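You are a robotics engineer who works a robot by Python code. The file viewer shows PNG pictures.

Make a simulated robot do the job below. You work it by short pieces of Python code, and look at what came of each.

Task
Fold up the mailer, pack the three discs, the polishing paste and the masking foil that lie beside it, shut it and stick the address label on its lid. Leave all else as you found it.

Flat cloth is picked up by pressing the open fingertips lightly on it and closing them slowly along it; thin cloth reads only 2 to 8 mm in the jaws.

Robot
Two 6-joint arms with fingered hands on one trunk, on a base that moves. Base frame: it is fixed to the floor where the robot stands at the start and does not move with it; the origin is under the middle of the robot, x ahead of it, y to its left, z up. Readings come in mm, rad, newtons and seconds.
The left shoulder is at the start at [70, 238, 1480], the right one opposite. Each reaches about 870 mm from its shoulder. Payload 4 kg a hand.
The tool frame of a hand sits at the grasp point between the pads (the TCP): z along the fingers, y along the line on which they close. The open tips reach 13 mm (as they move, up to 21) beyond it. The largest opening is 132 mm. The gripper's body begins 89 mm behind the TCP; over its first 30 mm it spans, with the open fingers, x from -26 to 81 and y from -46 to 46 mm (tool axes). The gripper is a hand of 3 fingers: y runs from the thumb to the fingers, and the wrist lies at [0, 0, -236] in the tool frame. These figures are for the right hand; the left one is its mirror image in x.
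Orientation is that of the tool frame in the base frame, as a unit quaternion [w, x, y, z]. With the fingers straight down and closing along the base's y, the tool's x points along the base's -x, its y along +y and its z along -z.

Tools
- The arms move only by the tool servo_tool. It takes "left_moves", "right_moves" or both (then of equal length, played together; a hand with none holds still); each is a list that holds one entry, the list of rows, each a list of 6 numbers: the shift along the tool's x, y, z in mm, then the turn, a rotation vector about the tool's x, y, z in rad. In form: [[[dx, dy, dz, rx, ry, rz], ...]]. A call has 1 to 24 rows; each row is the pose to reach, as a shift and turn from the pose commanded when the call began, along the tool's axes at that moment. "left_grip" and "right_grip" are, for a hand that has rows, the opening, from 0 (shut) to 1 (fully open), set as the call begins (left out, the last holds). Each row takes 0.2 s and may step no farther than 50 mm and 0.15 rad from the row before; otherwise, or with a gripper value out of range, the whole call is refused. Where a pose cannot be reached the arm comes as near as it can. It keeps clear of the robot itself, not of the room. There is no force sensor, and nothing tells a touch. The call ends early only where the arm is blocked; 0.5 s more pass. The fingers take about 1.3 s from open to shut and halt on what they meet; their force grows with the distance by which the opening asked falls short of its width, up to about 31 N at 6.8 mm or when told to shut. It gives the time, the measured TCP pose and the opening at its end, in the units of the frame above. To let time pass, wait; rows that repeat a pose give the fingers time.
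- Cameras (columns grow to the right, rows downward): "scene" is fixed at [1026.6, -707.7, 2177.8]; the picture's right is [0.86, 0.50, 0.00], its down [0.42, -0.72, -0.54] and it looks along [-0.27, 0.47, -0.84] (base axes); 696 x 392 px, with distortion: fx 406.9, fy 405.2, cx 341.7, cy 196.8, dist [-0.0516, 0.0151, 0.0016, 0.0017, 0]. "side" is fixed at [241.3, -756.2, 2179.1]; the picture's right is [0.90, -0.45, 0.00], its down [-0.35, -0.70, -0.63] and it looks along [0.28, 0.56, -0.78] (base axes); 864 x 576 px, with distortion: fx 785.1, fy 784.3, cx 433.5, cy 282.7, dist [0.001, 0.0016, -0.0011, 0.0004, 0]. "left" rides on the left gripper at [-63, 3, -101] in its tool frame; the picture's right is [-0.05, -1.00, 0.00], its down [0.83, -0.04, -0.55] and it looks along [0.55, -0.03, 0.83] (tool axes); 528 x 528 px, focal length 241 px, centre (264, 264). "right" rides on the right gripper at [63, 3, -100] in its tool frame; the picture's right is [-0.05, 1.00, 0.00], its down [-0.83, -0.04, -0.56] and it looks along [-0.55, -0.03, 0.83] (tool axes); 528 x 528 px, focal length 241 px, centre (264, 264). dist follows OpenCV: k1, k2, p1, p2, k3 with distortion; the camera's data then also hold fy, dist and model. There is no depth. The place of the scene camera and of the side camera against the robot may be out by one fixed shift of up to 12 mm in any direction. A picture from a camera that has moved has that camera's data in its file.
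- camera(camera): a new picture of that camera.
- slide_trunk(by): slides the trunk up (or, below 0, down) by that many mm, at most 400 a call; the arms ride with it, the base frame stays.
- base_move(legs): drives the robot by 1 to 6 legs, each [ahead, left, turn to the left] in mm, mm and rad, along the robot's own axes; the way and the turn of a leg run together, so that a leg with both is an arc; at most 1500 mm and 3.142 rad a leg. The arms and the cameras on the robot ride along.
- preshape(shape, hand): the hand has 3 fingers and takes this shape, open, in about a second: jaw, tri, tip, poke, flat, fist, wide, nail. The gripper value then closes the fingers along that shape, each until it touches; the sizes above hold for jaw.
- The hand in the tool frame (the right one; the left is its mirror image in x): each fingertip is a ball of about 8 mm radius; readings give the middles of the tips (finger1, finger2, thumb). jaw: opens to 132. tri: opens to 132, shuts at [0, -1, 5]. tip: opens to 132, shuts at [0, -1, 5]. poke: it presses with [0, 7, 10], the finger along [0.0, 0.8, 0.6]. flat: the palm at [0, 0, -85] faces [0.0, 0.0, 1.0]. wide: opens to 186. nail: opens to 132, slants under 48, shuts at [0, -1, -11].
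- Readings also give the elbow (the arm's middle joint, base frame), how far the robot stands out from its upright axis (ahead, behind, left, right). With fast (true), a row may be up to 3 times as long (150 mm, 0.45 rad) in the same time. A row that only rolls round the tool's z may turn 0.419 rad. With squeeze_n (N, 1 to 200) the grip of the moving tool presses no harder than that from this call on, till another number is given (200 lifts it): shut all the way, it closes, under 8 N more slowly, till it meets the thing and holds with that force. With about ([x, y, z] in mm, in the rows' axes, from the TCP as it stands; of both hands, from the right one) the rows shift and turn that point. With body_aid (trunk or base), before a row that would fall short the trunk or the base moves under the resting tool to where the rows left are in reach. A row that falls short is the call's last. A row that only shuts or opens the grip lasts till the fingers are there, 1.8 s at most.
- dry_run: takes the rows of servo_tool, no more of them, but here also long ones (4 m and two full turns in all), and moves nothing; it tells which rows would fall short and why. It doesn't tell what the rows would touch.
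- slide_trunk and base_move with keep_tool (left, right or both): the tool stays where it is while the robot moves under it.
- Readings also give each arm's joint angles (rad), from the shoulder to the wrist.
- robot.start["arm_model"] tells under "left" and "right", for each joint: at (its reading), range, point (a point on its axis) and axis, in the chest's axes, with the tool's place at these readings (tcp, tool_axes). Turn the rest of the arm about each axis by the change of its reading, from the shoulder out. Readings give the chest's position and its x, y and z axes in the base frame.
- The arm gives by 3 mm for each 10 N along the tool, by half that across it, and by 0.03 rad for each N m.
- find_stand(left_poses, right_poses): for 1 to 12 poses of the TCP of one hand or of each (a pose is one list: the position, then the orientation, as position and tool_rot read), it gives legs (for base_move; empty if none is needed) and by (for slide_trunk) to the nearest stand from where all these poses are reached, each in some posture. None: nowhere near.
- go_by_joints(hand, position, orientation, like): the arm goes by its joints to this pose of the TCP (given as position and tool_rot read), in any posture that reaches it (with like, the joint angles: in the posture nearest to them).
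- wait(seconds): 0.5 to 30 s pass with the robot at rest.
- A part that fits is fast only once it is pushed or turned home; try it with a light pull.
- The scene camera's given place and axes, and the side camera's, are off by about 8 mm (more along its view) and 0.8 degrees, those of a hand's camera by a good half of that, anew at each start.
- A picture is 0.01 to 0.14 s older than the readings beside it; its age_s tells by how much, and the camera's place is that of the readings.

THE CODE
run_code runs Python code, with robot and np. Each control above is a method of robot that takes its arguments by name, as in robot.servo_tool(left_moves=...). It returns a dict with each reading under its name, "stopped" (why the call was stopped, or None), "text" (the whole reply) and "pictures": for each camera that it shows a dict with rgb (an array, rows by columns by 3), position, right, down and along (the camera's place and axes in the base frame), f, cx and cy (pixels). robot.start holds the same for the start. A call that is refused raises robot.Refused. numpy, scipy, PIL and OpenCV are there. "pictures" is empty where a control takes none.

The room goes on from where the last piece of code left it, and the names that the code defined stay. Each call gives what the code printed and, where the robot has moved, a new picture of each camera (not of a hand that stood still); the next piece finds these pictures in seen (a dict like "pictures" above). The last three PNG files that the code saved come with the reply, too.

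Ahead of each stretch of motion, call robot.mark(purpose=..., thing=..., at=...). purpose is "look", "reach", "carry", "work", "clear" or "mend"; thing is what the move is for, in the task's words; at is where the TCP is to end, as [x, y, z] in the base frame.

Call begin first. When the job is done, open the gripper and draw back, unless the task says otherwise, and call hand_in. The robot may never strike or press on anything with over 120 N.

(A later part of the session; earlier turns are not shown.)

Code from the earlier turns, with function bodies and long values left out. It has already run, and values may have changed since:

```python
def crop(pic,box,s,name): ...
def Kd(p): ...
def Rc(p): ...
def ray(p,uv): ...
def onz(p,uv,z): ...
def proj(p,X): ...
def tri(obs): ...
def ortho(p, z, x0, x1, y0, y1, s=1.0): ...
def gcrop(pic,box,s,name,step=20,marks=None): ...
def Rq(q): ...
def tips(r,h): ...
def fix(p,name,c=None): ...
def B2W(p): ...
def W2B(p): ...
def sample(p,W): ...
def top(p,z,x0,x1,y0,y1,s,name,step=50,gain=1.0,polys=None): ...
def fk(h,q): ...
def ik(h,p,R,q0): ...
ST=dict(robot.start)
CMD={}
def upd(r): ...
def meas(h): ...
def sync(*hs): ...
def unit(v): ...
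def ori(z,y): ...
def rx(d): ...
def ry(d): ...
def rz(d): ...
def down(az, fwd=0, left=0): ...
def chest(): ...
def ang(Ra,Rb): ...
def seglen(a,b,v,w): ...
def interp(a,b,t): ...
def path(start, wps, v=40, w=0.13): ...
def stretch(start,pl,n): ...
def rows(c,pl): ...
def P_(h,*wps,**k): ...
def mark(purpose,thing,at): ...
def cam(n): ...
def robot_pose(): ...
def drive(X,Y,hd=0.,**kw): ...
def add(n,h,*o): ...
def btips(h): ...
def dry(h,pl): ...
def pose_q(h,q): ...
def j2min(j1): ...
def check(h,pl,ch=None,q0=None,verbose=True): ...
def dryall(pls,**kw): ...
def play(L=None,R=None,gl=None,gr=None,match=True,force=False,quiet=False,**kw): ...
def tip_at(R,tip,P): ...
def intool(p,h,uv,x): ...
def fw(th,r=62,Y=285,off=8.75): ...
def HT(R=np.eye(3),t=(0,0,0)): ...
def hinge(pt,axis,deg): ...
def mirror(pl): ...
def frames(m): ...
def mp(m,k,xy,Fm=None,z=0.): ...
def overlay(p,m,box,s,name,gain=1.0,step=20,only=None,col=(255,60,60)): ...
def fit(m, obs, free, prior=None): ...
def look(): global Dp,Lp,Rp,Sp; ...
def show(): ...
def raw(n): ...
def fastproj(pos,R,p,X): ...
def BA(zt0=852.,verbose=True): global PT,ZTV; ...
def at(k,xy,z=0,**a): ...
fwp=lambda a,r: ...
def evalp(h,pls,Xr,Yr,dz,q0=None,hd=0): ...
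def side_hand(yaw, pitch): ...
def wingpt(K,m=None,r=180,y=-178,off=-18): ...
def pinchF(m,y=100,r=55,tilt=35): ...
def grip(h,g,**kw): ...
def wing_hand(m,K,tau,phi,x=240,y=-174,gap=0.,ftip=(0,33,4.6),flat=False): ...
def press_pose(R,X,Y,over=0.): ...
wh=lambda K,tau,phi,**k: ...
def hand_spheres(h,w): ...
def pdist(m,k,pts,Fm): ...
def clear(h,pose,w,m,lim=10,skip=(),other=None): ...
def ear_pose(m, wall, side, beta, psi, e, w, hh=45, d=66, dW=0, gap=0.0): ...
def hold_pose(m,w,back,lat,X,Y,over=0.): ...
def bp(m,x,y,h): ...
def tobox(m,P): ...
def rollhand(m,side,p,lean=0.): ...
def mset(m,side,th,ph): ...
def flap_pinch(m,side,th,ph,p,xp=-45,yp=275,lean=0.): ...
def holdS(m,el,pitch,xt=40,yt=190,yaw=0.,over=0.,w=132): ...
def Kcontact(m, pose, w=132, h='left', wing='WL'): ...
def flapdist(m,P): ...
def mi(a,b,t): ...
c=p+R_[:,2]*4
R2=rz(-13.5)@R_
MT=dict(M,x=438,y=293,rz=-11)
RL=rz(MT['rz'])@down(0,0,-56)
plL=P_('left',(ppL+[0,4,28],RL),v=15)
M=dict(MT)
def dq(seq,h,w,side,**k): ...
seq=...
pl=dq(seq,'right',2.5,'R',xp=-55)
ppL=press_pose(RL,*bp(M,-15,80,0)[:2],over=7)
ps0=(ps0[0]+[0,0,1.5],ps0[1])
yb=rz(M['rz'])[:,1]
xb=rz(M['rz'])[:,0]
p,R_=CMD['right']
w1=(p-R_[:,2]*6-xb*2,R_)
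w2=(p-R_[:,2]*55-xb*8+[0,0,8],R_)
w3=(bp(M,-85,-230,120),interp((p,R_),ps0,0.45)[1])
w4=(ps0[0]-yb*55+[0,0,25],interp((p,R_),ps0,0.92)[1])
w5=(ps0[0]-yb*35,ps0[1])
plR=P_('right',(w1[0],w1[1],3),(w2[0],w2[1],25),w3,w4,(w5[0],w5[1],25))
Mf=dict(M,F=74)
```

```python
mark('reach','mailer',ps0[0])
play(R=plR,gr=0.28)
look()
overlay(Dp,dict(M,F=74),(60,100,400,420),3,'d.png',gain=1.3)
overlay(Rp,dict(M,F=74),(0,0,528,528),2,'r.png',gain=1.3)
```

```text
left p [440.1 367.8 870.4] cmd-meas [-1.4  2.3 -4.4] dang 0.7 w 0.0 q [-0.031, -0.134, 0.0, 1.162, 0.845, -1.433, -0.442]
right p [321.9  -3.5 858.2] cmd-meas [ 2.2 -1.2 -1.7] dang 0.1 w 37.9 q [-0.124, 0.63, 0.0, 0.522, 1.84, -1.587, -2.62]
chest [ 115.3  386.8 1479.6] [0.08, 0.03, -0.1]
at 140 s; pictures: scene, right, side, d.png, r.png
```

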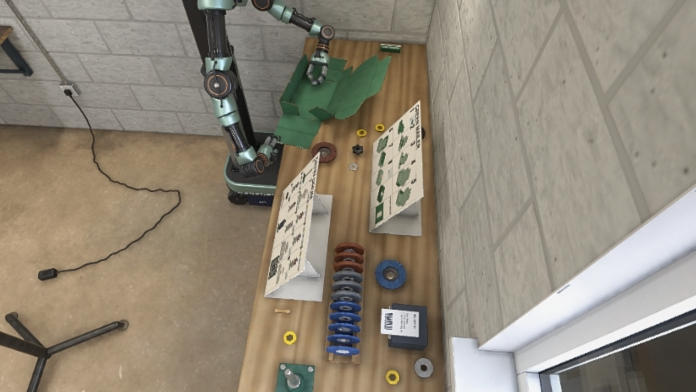

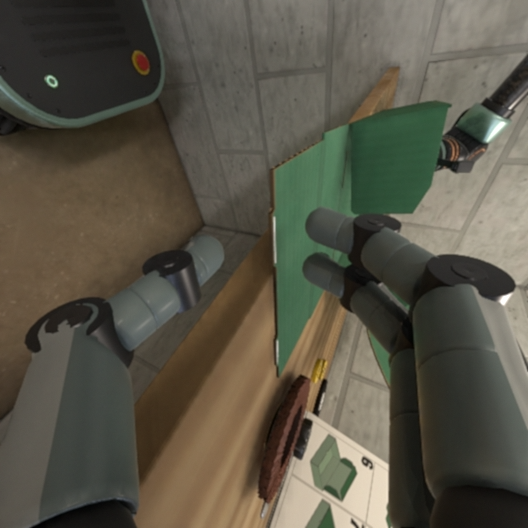

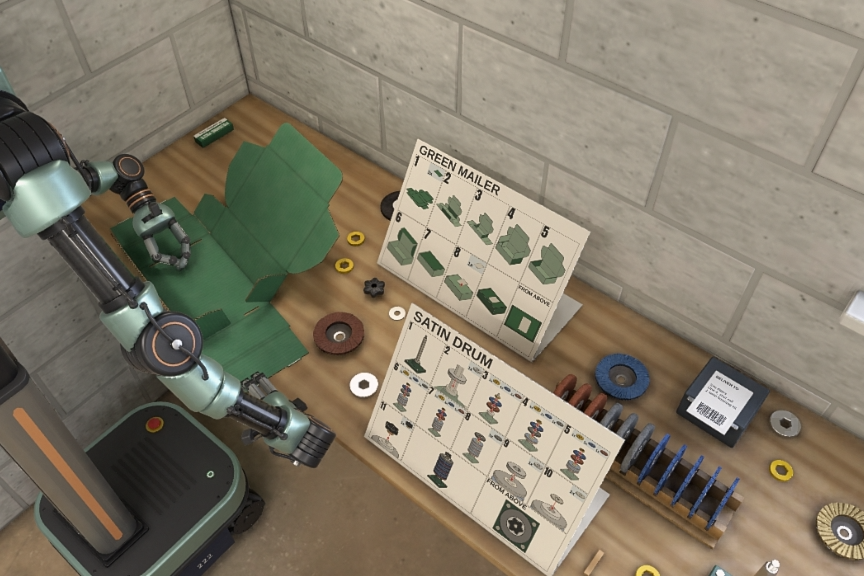

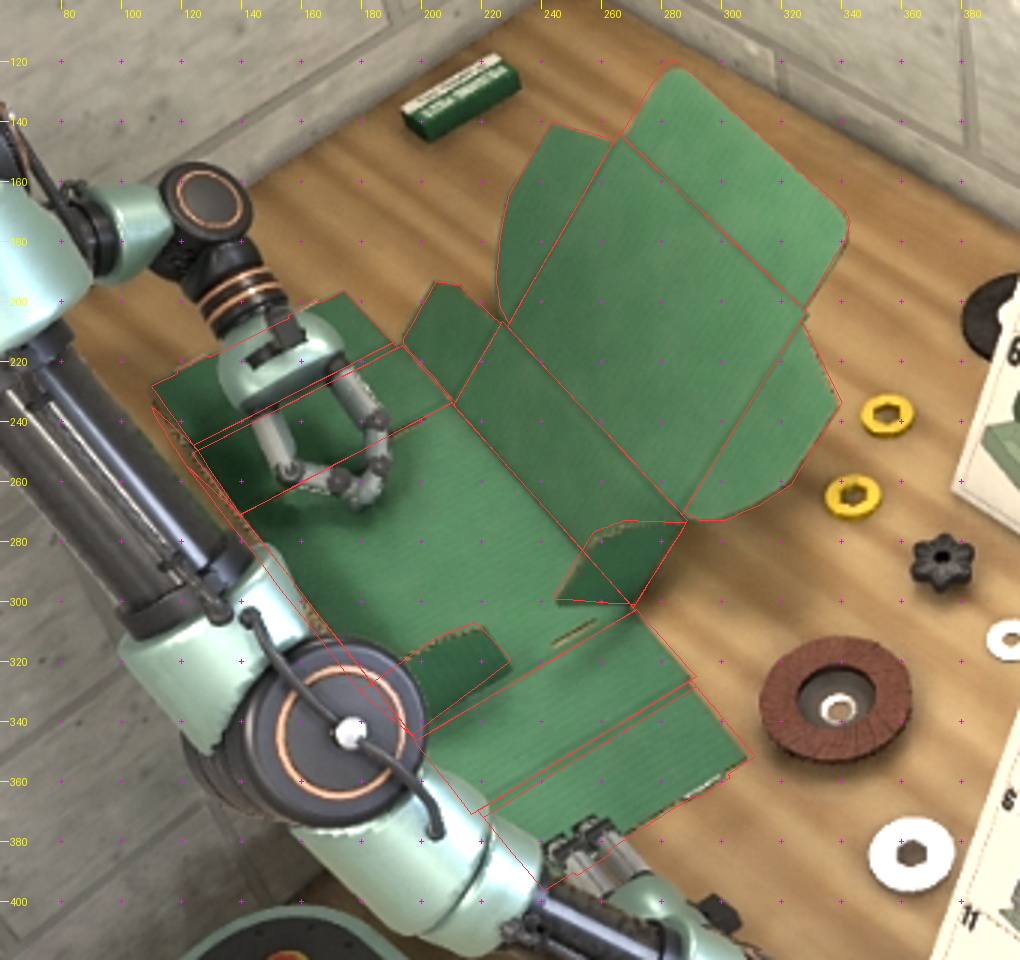

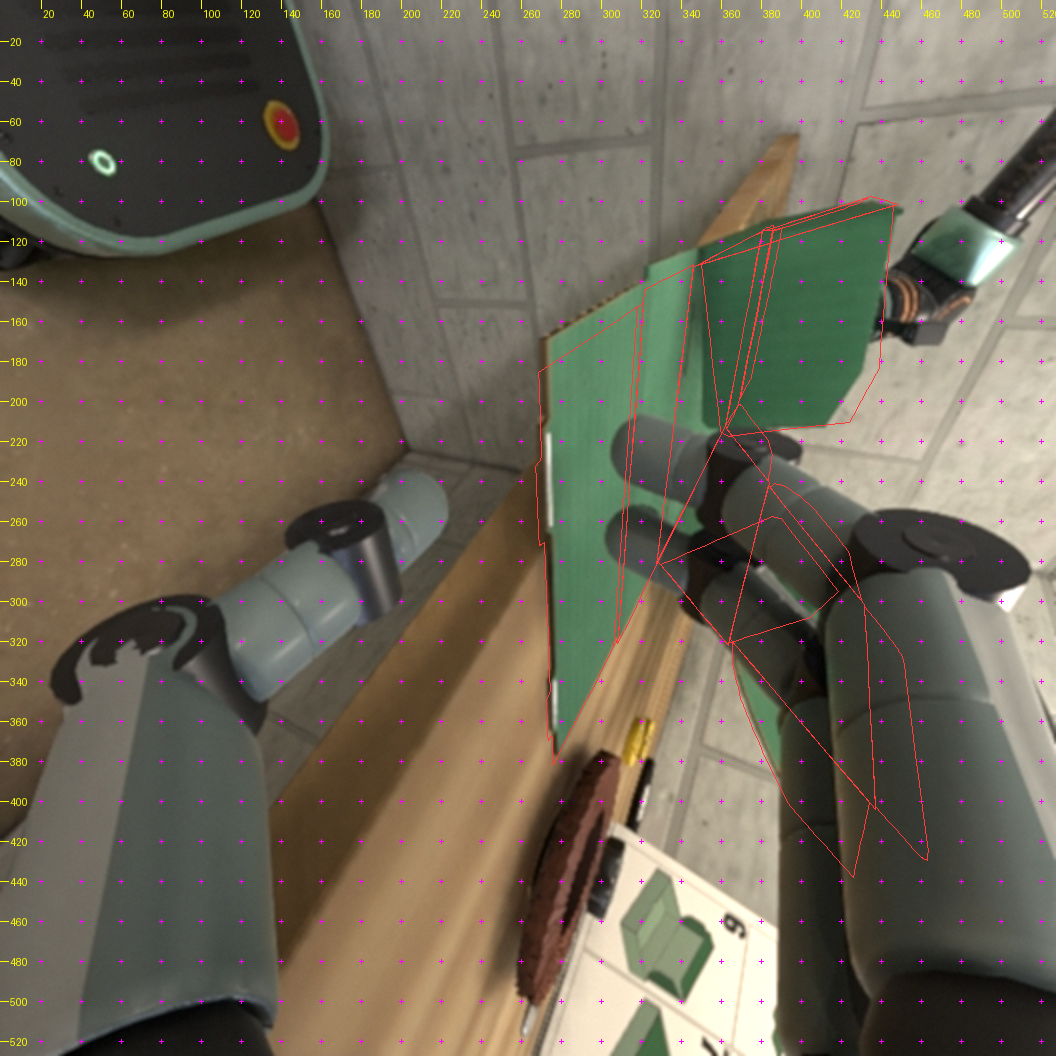

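```python
obs=[(Rp,'IR',(-83,-293.5),(273.5,168.5)),(Rp,'IR',(83,-293.5),(277,377)),(Rp,'SR',(-89.5,-210.5),(324,132)),(Rp,'eFR',(-149,-214),(413,211)),(Rp,'eFR',(-92.5,-214),(352,212)),
(Dp,'IR',(83,-293.5),(309.3,351)),(Dp,'WL',(312,191),(243.2,140.3)),(Dp,'IL',(83,293.5),(173.8,196.3)),(Dp,'IL',(-83,293.5),(109.6,228.2)),(Dp,'WR',(312,-191),(339.4,233)),(Dp,'eFR',(-149,-214),(218.5,307)),(Dp,'eKR',(149,-214),(257,277))]
M=fit(dict(M,F=75),obs,['x','y','rz','F','K','eFR','eKR'])
ps0,_=flap_pinch(M,'R',0,0,28,xp=-55); ps0=(ps0[0]+[0,0,1.0],ps0[1])
print(clear('right',ps0,38,M,15))
mark('reach','mailer',ps0[0])
play(L=[(CMD['left'][0]-[0,0,1.5],CMD['left'][1])],R=P_('right',(ps0[0],ps0[1],14)),quiet=True)
grip('right',0); show()
```

```text
{'x': 434.4, 'y': 296.9, 'rz': -11.5, 'F': 81.1, 'K': 43.2, 'eFR': 88.6, 'eKR': 83.8} res [-1.4 -0.   0.1 -1.7  0.3  1.7 -0.2  0.4  1.   0.1 -1.5  1.9  0.6  0.2 -0.4 -0.2 -0.9 -0.5 -0.2  2.4  0.4 -0.5 -0.8  0.8]
['IR:tdist 13']
right width 4.9 [[12.3, 6.3, 6.1], [-12.0, 7.6, 4.4], [-0.7, -14.0, 4.1]] None
left p [440.1 367.8 870.3] cmd-meas [-1.4  2.3 -5.8] dang 0.8 w 0.0 q [-0.03, -0.133, 0.0, 1.159, 0.846, -1.431, -0.445]
right p [321.8  33.3 857.5] cmd-meas [ 3.   1.2 -1.5] dang 0.3 w 4.9 q [-0.274, 0.604, 0.0, 0.791, 1.892, -1.468, -2.496]
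chest [ 114.   386.2 1479.5] [0.08, -0.0, -0.1]
at 143 s; pictures: scene, right, side
```

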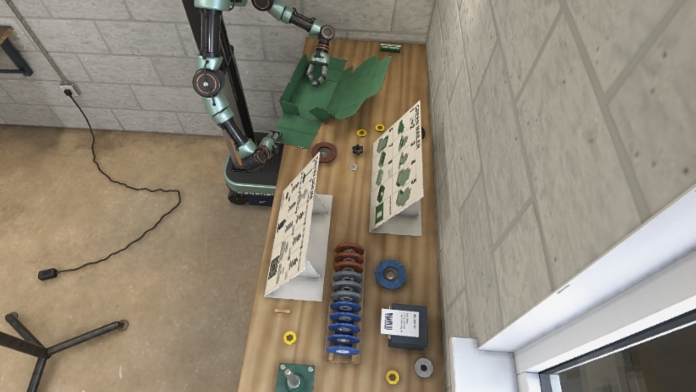

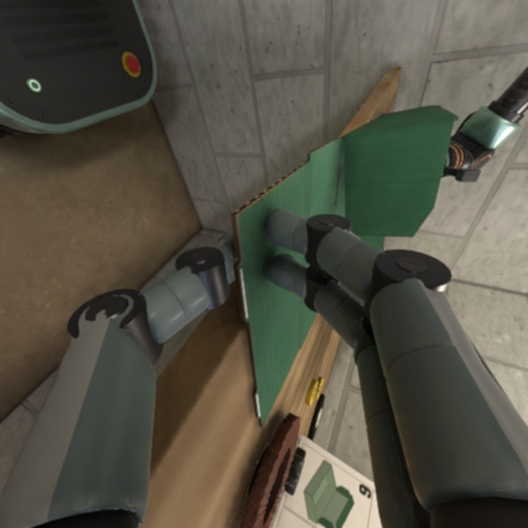

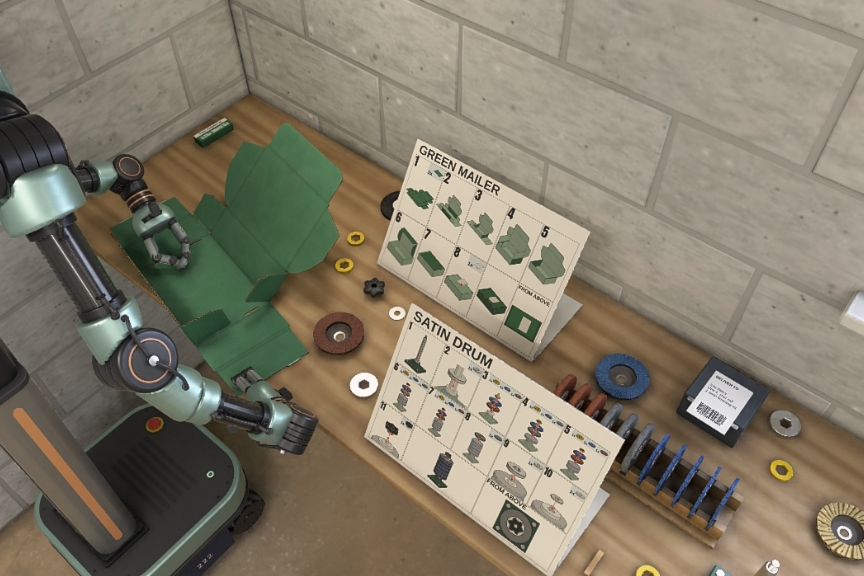

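```python
def fp(th,ph,p,xp=-55): return flap_pinch(M,'R',th,ph,p,xp=xp)[0]
plR=[fp(*a) for a in [(0,8,35),(0,16,42),(1,24,49),(1,33,56),(2,42,62),(2,52,67),(2,62,72)]]
plR=P_('right',*plR)
print(len(plR))
mark('work','mailer',plR[-1][0])
play(R=plR)
look()
Mc=mset(M,'R',2,62)
overlay(Dp,Mc,(60,100,400,420),3,'d.png',gain=1.3)
overlay(Rp,Mc,(0,0,528,528),2,'r.png',gain=1.3)
print(ST['right_fingertips'])
```

```text
7
left p [439.9 368.  870.4] cmd-meas [-1.2  2.1 -5.9] dang 0.9 w 0.0 q [-0.03, -0.133, 0.0, 1.159, 0.846, -1.431, -0.445]
right p [329.5  67.5 919.1] cmd-meas [ 2.5  2.3 -3.7] dang 0.5 w 5.6 q [-0.763, 0.791, 0.0, 2.011, 0.908, -1.016, -1.18]
chest [ 112.1  386.7 1478.7] [0.07, -0.03, -0.11]
[[12.7, 5.2, 3.2], [-12.3, 5.1, 3.6], [-0.7, -9.0, 2.4]]
at 144 s; pictures: scene, right, side, d.png, r.png
```

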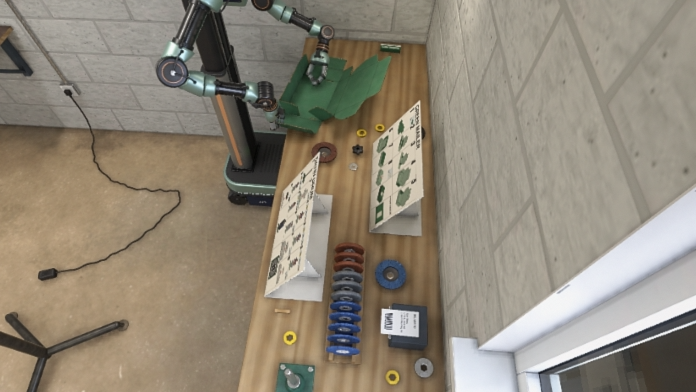

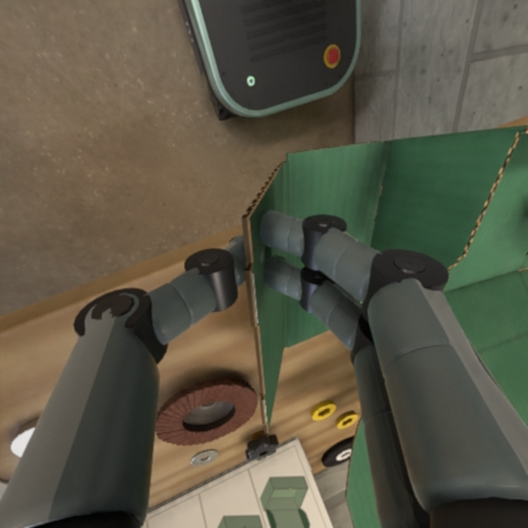

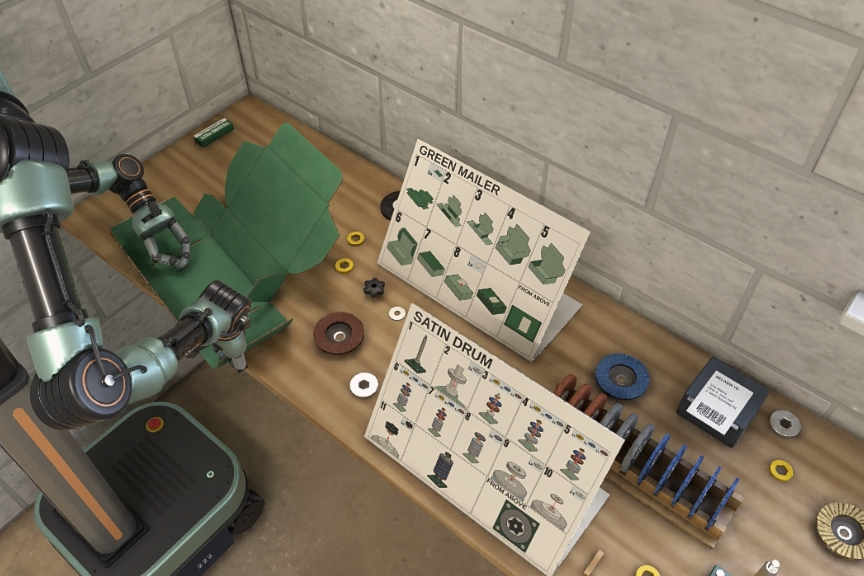

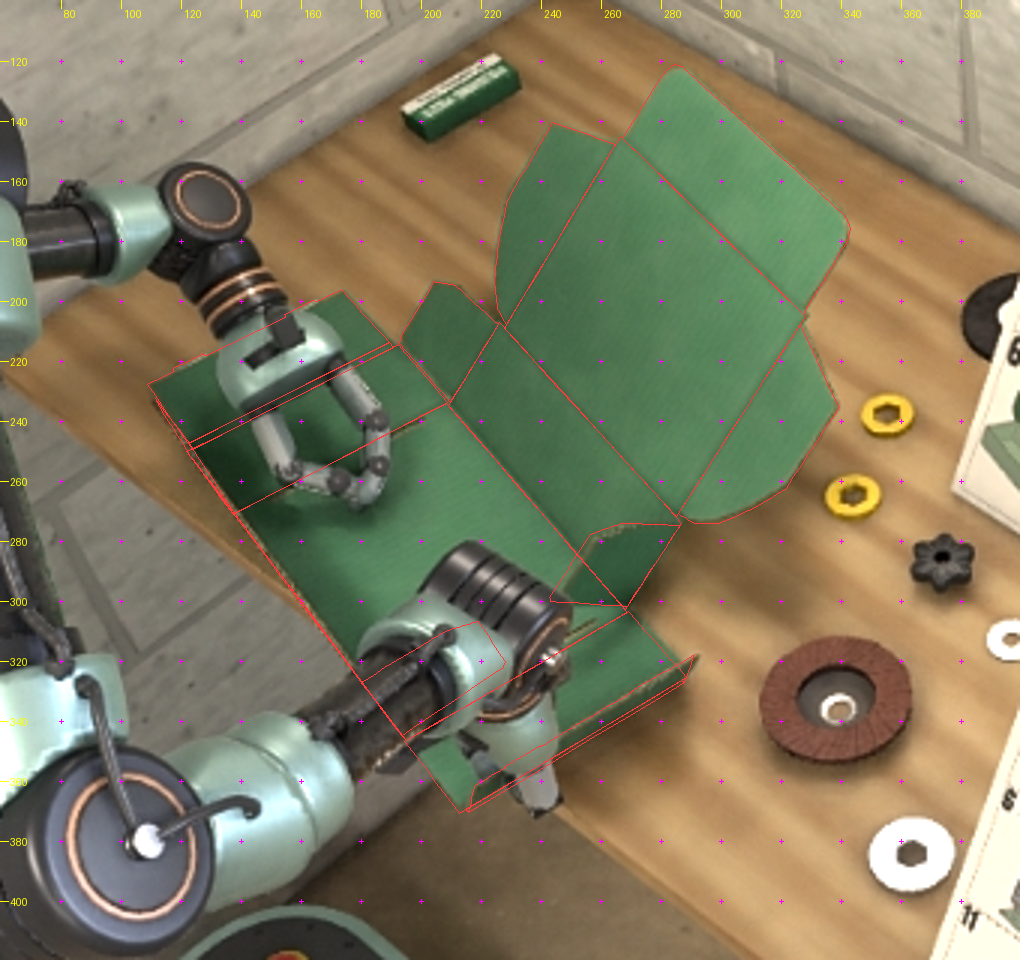

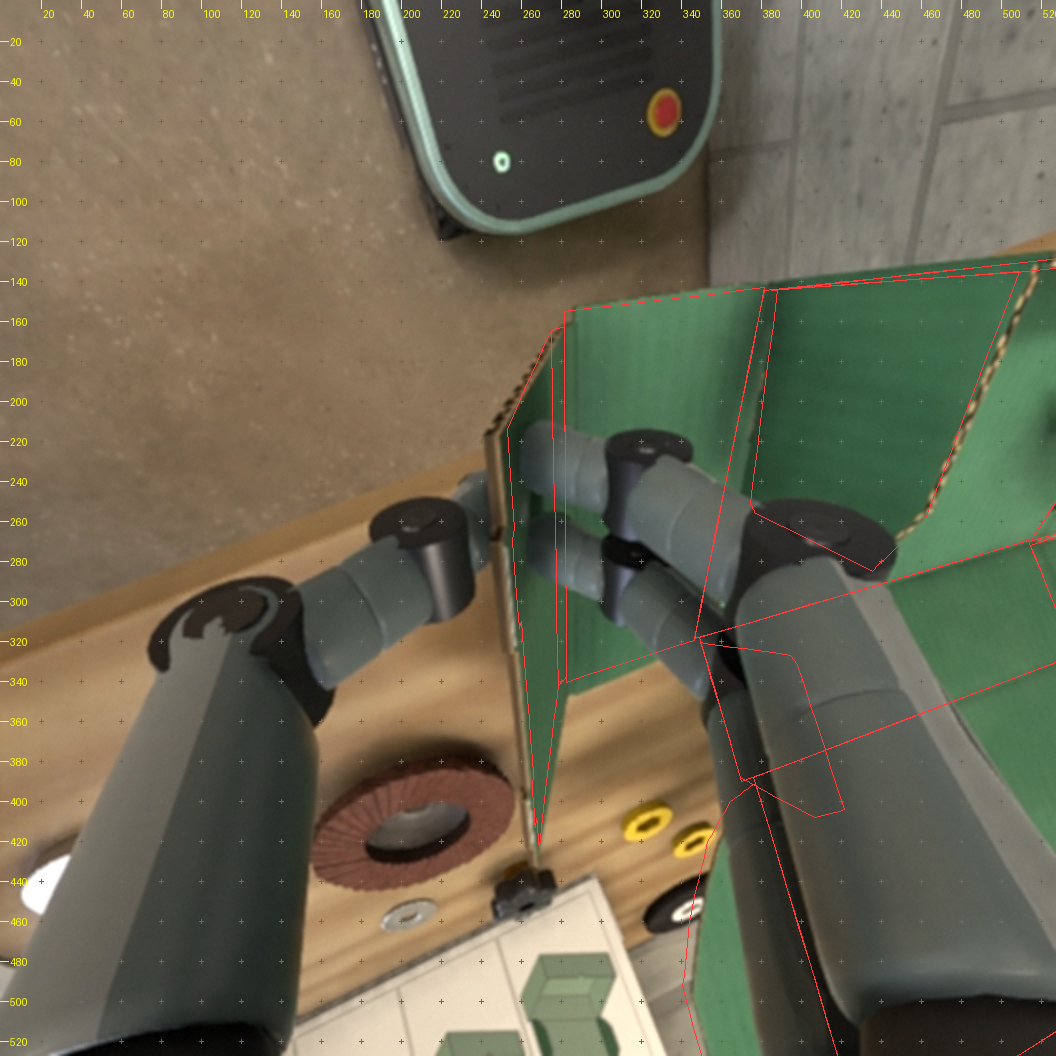

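```python
plR=P_('right',*[fp(*a) for a in [(4,74,78),(4,86,83),(4,98,88),(4,110,92),(4,122,95)]])
play(R=plR)
look()
Mc=mset(M,'R',4,122)
overlay(Rp,Mc,(0,0,528,528),2,'r.png',gain=1.3)
print(ST['right_fingertips'])
```

```text
left p [439.9 368.2 870.4] cmd-meas [-1.2  1.8 -5.9] dang 0.9 w 0.0 q [-0.03, -0.134, 0.0, 1.159, 0.845, -1.429, -0.445]
right p [341.9 129.2 917.9] cmd-meas [ 2.8  3.2 -2.2] dang 0.6 w 4.9 q [-0.574, -0.005, 0.0, 2.108, -0.098, -1.56, -1.367]
chest [ 113.4  387.6 1479.4] [0.02, -0.02, -0.1]
[[11.6, 6.0, 3.7], [-12.1, 6.5, 4.1], [0.2, -7.1, 0.5]]
at 146 s; pictures: scene, right, side, r.png
```

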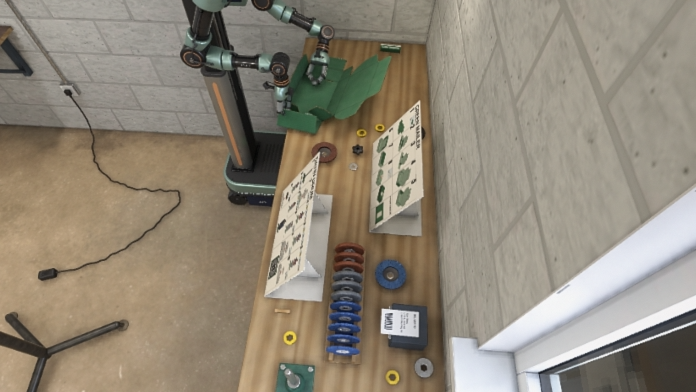

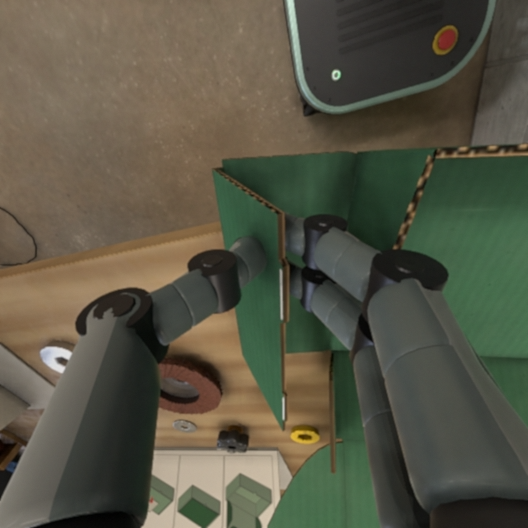

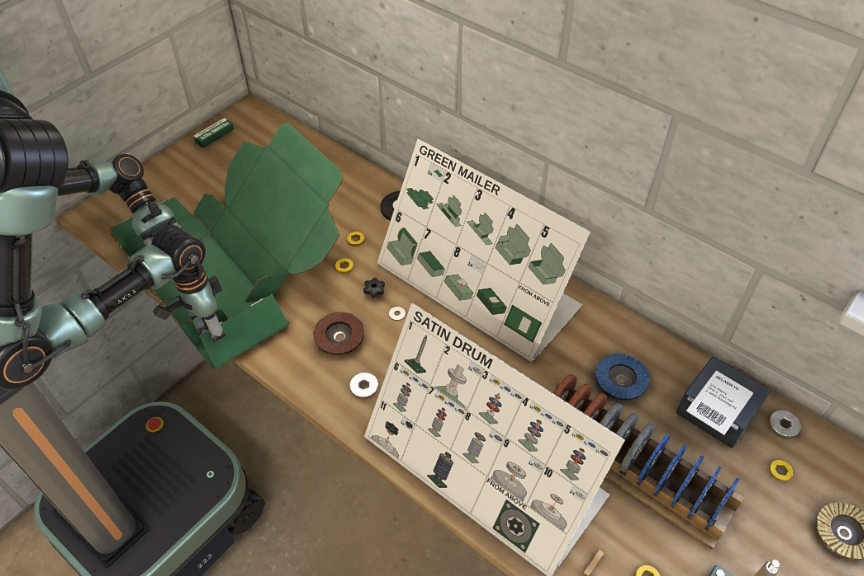

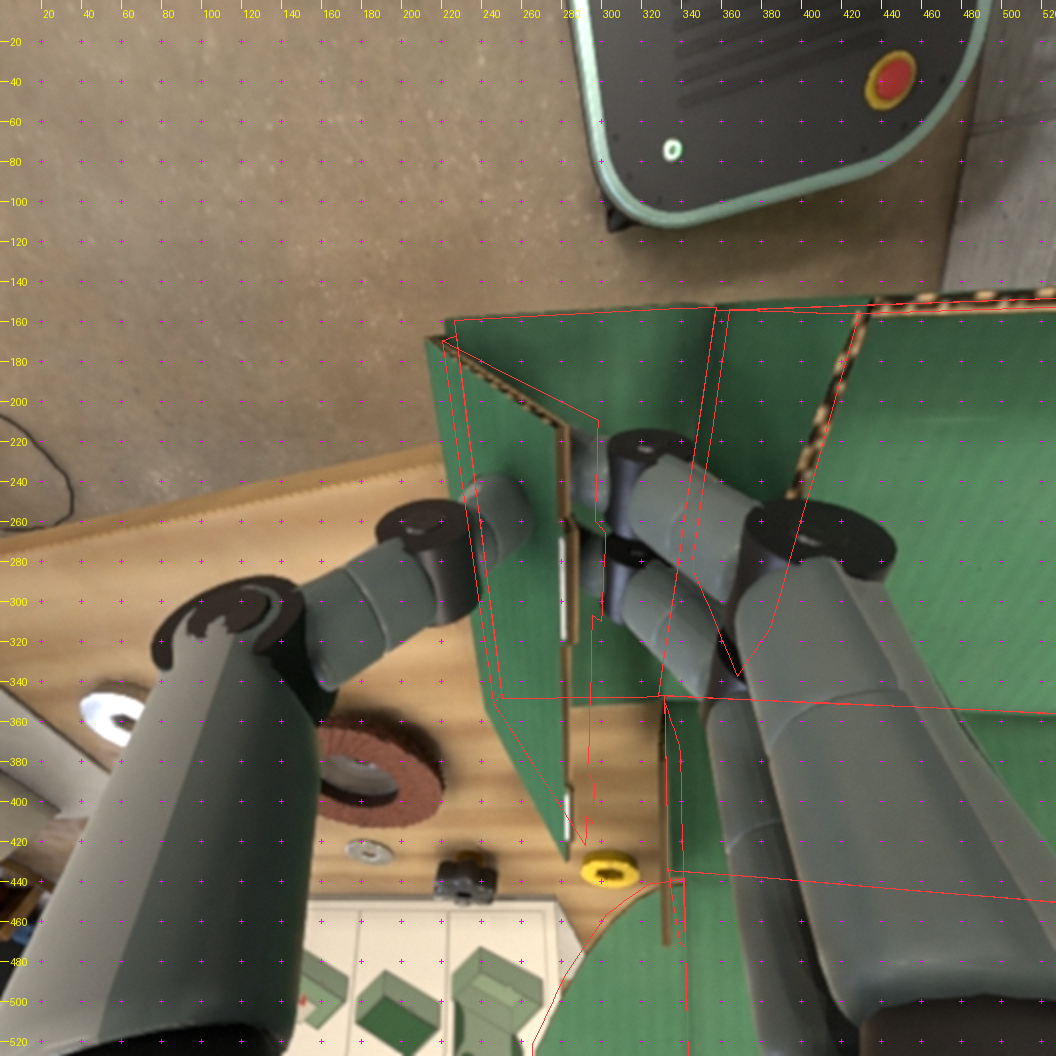

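```python
plR=P_('right',*[fp(*a) for a in [(14,114,95),(26,102,95),(38,90,94),(50,77,93),(60,66,92),(68,57,90),(68,57,90),(58,58,86),(48,60,83),(40,62,81)]])
play(R=plR)
look()
Mc=mset(M,'R',40,62)
overlay(Rp,Mc,(0,0,528,528),2,'r.png',gain=1.3)
overlay(Dp,Mc,(60,100,400,420),3,'d.png',gain=1.3)
print(ST['right_fingertips'])
```

```text
right hand would fall short: row 4, 5, 6, 7 (row 4: the arm would meet the robot's body; short by 8.0 mm and 0.0 rad; another posture of the arm reaches the last pose; with body_aid the robot looks for a place from which the rows are in reach)
right fingertips at the last pose, as now bent (base frame): [[248.0, 261.0, 969.0], [271.0, 266.0, 969.0], [262.0, 250.0, 970.0]]
right n 10 ikerr 0.0 margin 0.16 self -0.09 |j6|>1.51 jump 0.31 armYmax 300 armZmin 1109 q [-0.64, 0.43, 0.0, 2.27, 0.48, -1.51, -1.11]
Traceback (most recent call last):
  File "code92", line 2, in <module>
    play(R=plR)
    ~~~~^^^^^^^
  File "code16", line 25, in play
    if 'fall short' in t: print(t); [check(h,pls[h]) for h in pls]; raise Exception('dry run not ok')
                                                                    ^^^^^^^^^^^^^^^^^^^^^^^^^^^^^^^^^
Exception: dry run not ok
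at 146 s; pictures: scene, side
```

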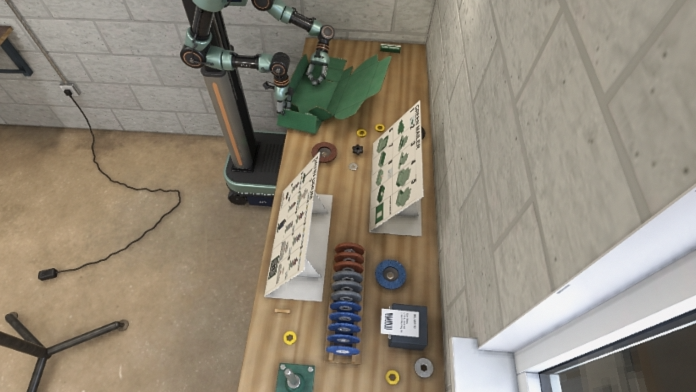

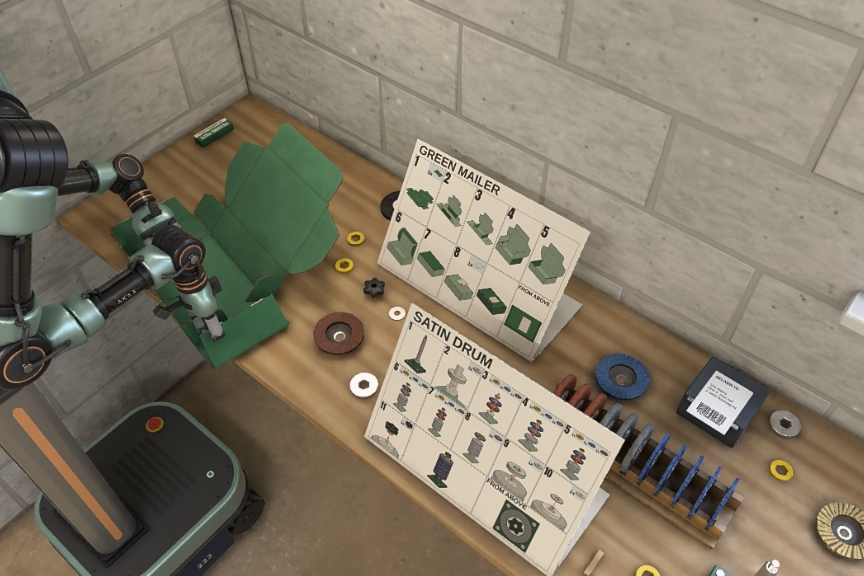

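```python
plR=P_('right',*[fp(*a) for a in [(14,110,94),(26,97,92),(38,84,90),(50,70,88),(60,59,86),(68,50,84),(68,50,84),(58,54,82),(48,58,80),(40,62,79)]])
check('right',plR)
play(R=plR)
look()
Mc=mset(M,'R',40,62)
overlay(Rp,Mc,(0,0,528,528),2,'r.png',gain=1.3)
overlay(Dp,Mc,(60,100,400,420),3,'d.png',gain=1.3)
print(ST['right_fingertips'])
```

```text
right n 10 ikerr 0.0 margin 0.19 self 0.14 |j6|>1.46 jump 0.21 armYmax 226 armZmin 1111 q [-0.65, 0.48, 0.0, 2.26, 0.55, -1.46, -1.08]
left p [440.  368.  870.3] cmd-meas [-1.3  2.  -5.8] dang 0.8 w 0.0 q [-0.03, -0.134, 0.0, 1.159, 0.845, -1.431, -0.445]
right p [341.5 127.4 972.2] cmd-meas [ 2.4  0.7 -1.9] dang 0.6 w 3.0 q [-0.667, 0.49, 0.0, 2.279, 0.543, -1.471, -1.068]
chest [ 113.1  387.8 1478.2] [0.06, -0.02, -0.1]
[[11.6, 6.0, 3.7], [-12.1, 6.5, 4.1], [0.0, -7.6, 1.9]]
at 148 s; pictures: scene, right, side, r.png, d.png
```

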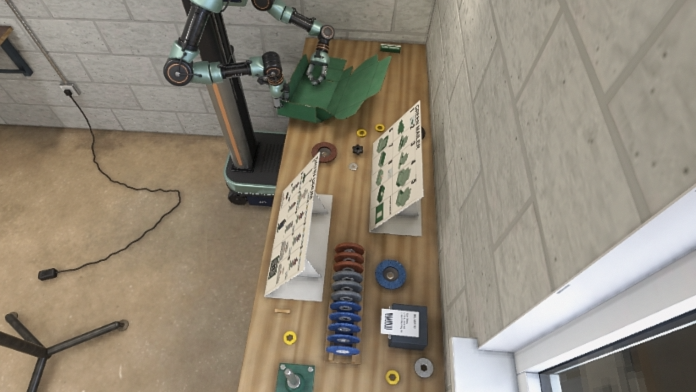

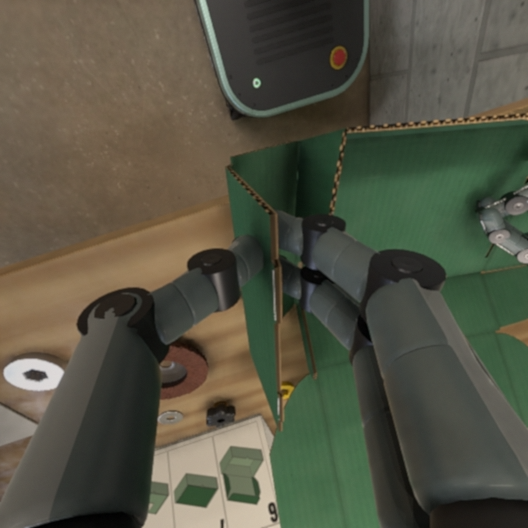

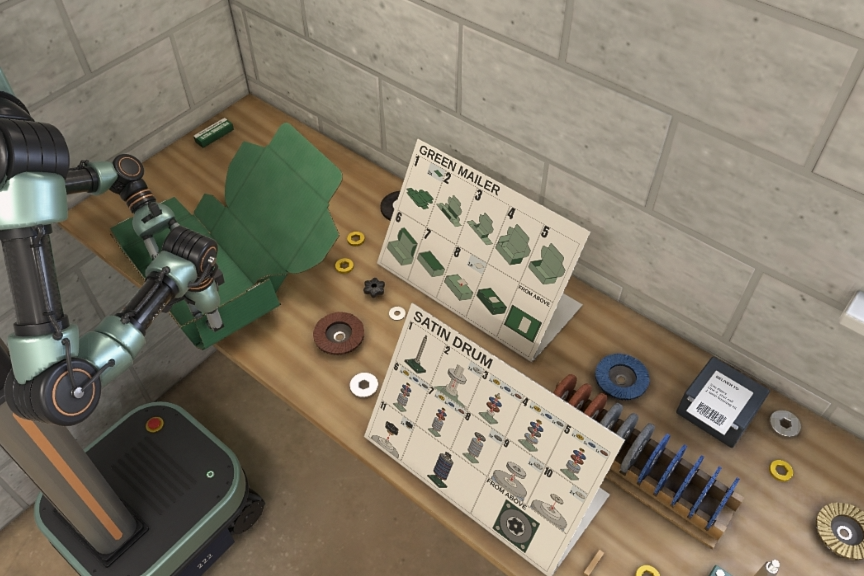

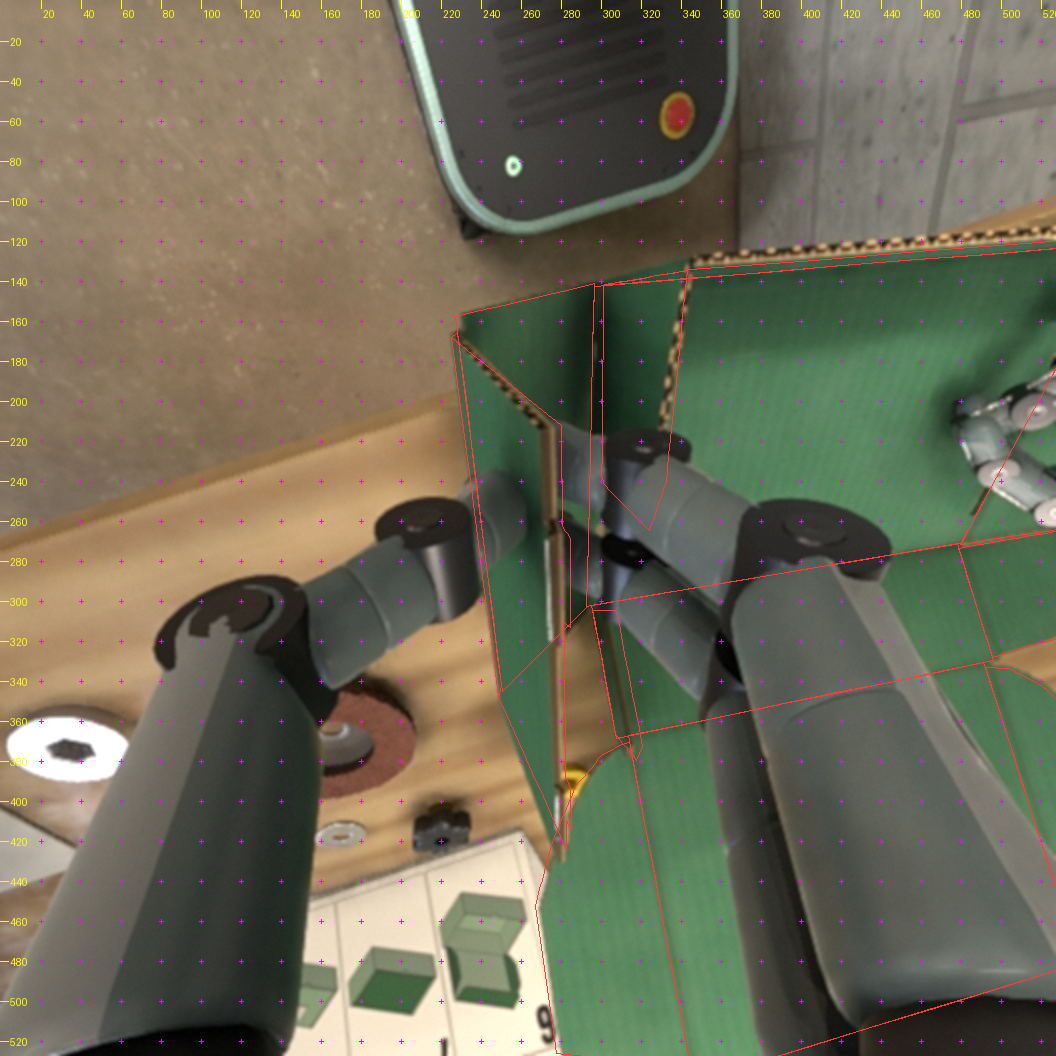

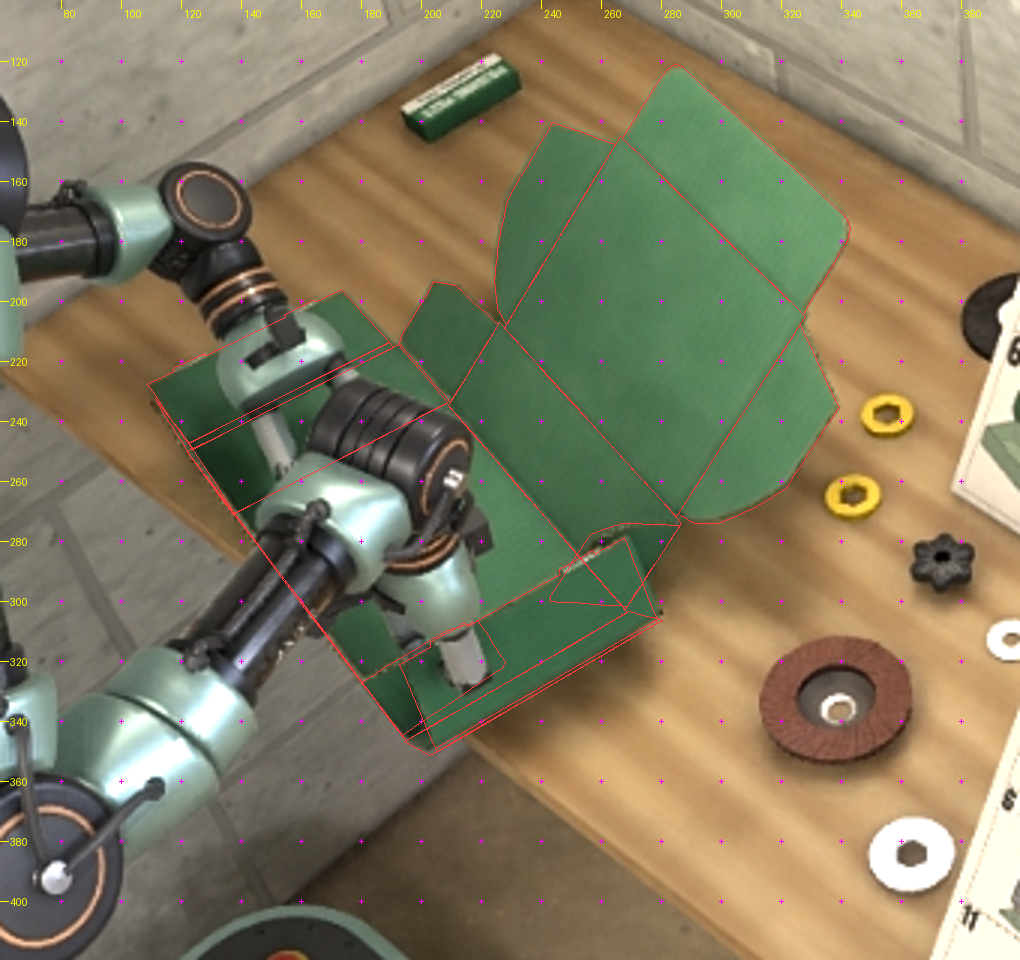

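```python
def lam(m,side,th,ph,p,w,d=56,x=15,gap=0.,lean=0.):
    mm=mset(m,side,th,ph); R=rollhand(m,side,p,lean); sg=-1 if side=='R' else 1
    return (tip_at(R,(0,w/2+8,4.6),mp(mm,'I'+side,(x,sg*(217.5+d)),z=-9.3-gap)),R),mm
M=mset(dict(M,F=79),'R',38,60)
hv,_=lam(M,'R',35,55,58,44,gap=30)
p,R_=CMD['right']
w1=(p+[0,0,5],R_,2.5); w2=(bp(M,-45,-195,168),interp((p,R_),hv,0.25)[1],25); w3=(bp(M,-10,-245,160),interp((p,R_),hv,0.7)[1])
plR=P_('right',w1,w2,w3,(hv[0],hv[1],25))
check('right',plR)
for i,ps in enumerate(plR): print(i,np.round(tobox(M,ps[0])),clear('right',ps,44,M,12),clear('right',ps,44,mset(M,'R',30,50),8))
mark('reach','mailer',hv[0])
play(R=plR,gr=0.33)
look()
overlay(Rp,M,(0,0,528,528),2,'r.png',gain=1.3)
overlay(Dp,M,(60,100,400,420),3,'d.png',gain=1.3)
```

```text
right n 9 ikerr 8.8 margin 0.16 self 0.65 |j6|>0.50 jump 0.59 armYmax 146 armZmin 1093 q [-0.6, 0.97, 0.0, 1.76, 1.53, -0.97, -1.54]
0 [ -55. -183.  120.] [] ['IR:tdist -9']
1 [ -55. -183.  122.] [] ['IR:tdist -9']
2 [ -50. -189.  145.] [] ['IR:ttip 2']
3 [ -45. -195.  168.] [] []
4 [ -27. -220.  164.] [] []
5 [ -10. -245.  160.] [] []
6 [  -2. -252.  138.] [] []
7 [   7. -260.  117.] [] ['IR:ftip 7']
8 [  15. -267.   95.] [] []
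right n 9 ikerr 8.8 margin 0.16 self 0.65 |j6|>0.50 jump 0.59 armYmax 146 armZmin 1093 q [-0.6, 0.97, 0.0, 1.76, 1.53, -0.97, -1.54]
Traceback (most recent call last):
  File "code94", line 12, in <module>
    play(R=plR,gr=0.33)
    ~~~~^^^^^^^^^^^^^^^
  File "code16", line 22, in play
    if not force and (e>4 or ym>728): check(h,pls[h]); raise Exception('plan not ok')
                                                       ^^^^^^^^^^^^^^^^^^^^^^^^^^^^^^
Exception: plan not ok
at 148 s; pictures: none, as the robot has not moved
```

```python
for s in evalp('right',plR,113,388,0): print(s)
print()
for lean in (0,-10,10,20):
    pl=[lam(M,'R',*a,lean=lean)[0] for a in [(35,55,58,44),(60,60,58,44),(85,65,58,60),(90,90,56,67),(90,135,76,45),(90,175,88,12)]]
    print(lean)
    for s in evalp('right',pl,113,388,0): print('  ',s)
```

```text
e0 s0.65 q[-0.67, 0.5, 2.27, 0.56, -1.45, -1.06] elb[33, -4, 1241]
e0 s0.66 q[-0.67, 0.51, 2.28, 0.56, -1.45, -1.06] elb[33, -6, 1242]
e0 s0.88 q[-0.7, 0.73, 2.33, 0.73, -1.34, -0.92] elb[52, -63, 1279]
e0 s1.19 q[-0.77, 1.04, 2.36, 0.89, -1.12, -0.75] elb[92, -125, 1343]
e2 s1.72 q[-0.98, 1.57, 2.25, 1.1, -0.55, -0.62] elb[200, -169, 1455]
e10 s1.72 q[-0.96, 1.57, 2.09, 1.53, -0.49, -1.06] elb[200, -169, 1456]
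e0 s1.51 q[-0.87, 1.36, 2.01, 1.57, -0.62, -1.26] elb[151, -162, 1414]
e0 s1.27 q[-0.72, 1.12, 1.89, 1.54, -0.83, -1.41] elb[113, -137, 1355]
e0 s1.13 q[-0.62, 0.98, 1.76, 1.54, -0.95, -1.55] elb[104, -115, 1317]

0
   e0 s1.04 q[-0.58, 0.89, 1.81, 1.4, -1.01, -1.46] elb[98, -97, 1294]
   e0 s0.90 q[-0.52, 0.75, 1.96, 1.2, -1.14, -1.28] elb[92, -67, 1262]
   e0 s0.63 q[-0.44, 0.48, 1.97, 0.97, -1.3, -1.29] elb[89, 3, 1210]
   e0 s0.51 q[-0.41, 0.36, 1.85, 0.93, -1.29, -1.4] elb[93, 37, 1193]
   e0 s0.24 q[-0.35, 0.09, 1.88, 0.32, -1.48, -1.36] elb[102, 124, 1169]
   e0 s0.11 q[-0.33, -0.04, 1.83, -0.01, -1.5, -1.38] elb[109, 165, 1167]
-10
   e0 s0.94 q[-0.4, 0.79, 1.7, 1.36, -1.33, -1.49] elb[123, -76, 1260]
   e0 s0.81 q[-0.36, 0.66, 1.85, 1.21, -1.43, -1.33] elb[122, -46, 1233]
   e0 s0.59 q[-0.3, 0.44, 1.85, 1.0, -1.54, -1.32] elb[127, 15, 1193]
   e0 s0.49 q[-0.27, 0.34, 1.74, 0.95, -1.51, -1.42] elb[132, 44, 1181]
   e0 s0.25 q[-0.22, 0.1, 1.76, 0.37, -1.66, -1.36] elb[142, 119, 1162]
   e0 s0.14 q[-0.2, -0.01, 1.71, 0.06, -1.68, -1.37] elb[150, 155, 1160]
10
   e0 s1.10 q[-0.74, 0.95, 1.89, 1.39, -0.7, -1.43] elb[79, -109, 1321]
   e0 s0.94 q[-0.68, 0.79, 2.04, 1.12, -0.86, -1.22] elb[66, -77, 1286]
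   e0 s0.63 q[-0.57, 0.48, 2.05, 0.89, -1.07, -1.26] elb[54, 2, 1225]
   e0 s0.51 q[-0.53, 0.36, 1.93, 0.88, -1.06, -1.39] elb[57, 39, 1205]
   e0 s0.20 q[-0.48, 0.05, 1.96, 0.25, -1.26, -1.37] elb[63, 134, 1181]
   e0 s0.07 q[-0.45, -0.08, 1.9, -0.07, -1.28, -1.39] elb[72, 177, 1179]
20
   e0 s1.08 q[-0.86, 0.93, 1.94, 1.3, -0.44, -1.39] elb[58, -106, 1332]
   e0 s0.92 q[-0.79, 0.77, 2.09, 0.96, -0.62, -1.15] elb[39, -71, 1296]
   e0 s0.59 q[-0.69, 0.44, 2.09, 0.78, -0.84, -1.26] elb[21, 16, 1237]
   e0 s0.46 q[-0.64, 0.31, 1.97, 0.81, -0.84, -1.41] elb[25, 54, 1217]
   e0 s0.16 q[-0.59, 0.01, 1.99, 0.19, -1.01, -1.39] elb[30, 149, 1196]
   e0 s0.03 q[-0.56, -0.12, 1.93, -0.13, -1.02, -1.4] elb[39, 190, 1194]
at 148 s; pictures: none, as the robot has not moved
```

```python
hv,_=lam(M,'R',35,55,62,44,gap=30)
w2=(bp(M,-45,-192,160),rollhand(M,'R',82,-3),25); w3=(bp(M,-10,-240,152),rollhand(M,'R',80,-6))
plR=P_('right',w1,w2,w3,(hv[0],hv[1],25))
check('right',plR)
for i,ps in enumerate(plR): print(i,np.round(tobox(M,ps[0])),clear('right',ps,44,M,12),clear('right',ps,44,mset(M,'R',30,50),8))
mark('reach','mailer',hv[0])
play(R=plR,gr=0.33)
look()
overlay(Rp,M,(0,0,528,528),2,'r.png',gain=1.3)
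overlay(Dp,M,(60,100,400,420),3,'d.png',gain=1.3)
```

```text
right n 9 ikerr 0.0 margin 0.17 self 0.65 |j6|>0.97 jump 0.24 armYmax 146 armZmin 1104 q [-0.61, 0.98, 0.0, 1.81, 1.41, -0.97, -1.43]
0 [ -55. -183.  120.] [] ['IR:tdist -9']
1 [ -55. -183.  122.] [] ['IR:tdist -9']
2 [ -50. -188.  141.] [] ['IR:ttip -0']
3 [ -45. -192.  160.] [] []
4 [ -28. -216.  156.] [] []
5 [ -10. -240.  152.] [] []
6 [  -2. -249.  134.] [] []
7 [   7. -258.  115.] [] ['IR:ftip 3']
8 [  15. -268.   97.] [] []
left p [440.2 368.  870.2] cmd-meas [-1.5  2.1 -5.7] dang 0.8 w 0.0 q [-0.03, -0.133, 0.0, 1.159, 0.846, -1.431, -0.445]
right p [396.3  33.5 952. ] cmd-meas [-0.7 -1.8 -2.2] dang 0.7 w 43.4 q [-0.627, 0.998, 0.0, 1.836, 1.407, -0.962, -1.403]
chest [ 113.4  386.6 1480.4] [0.08, 0.0, -0.1]
at 151 s; pictures: scene, right, side, r.png, d.png
```

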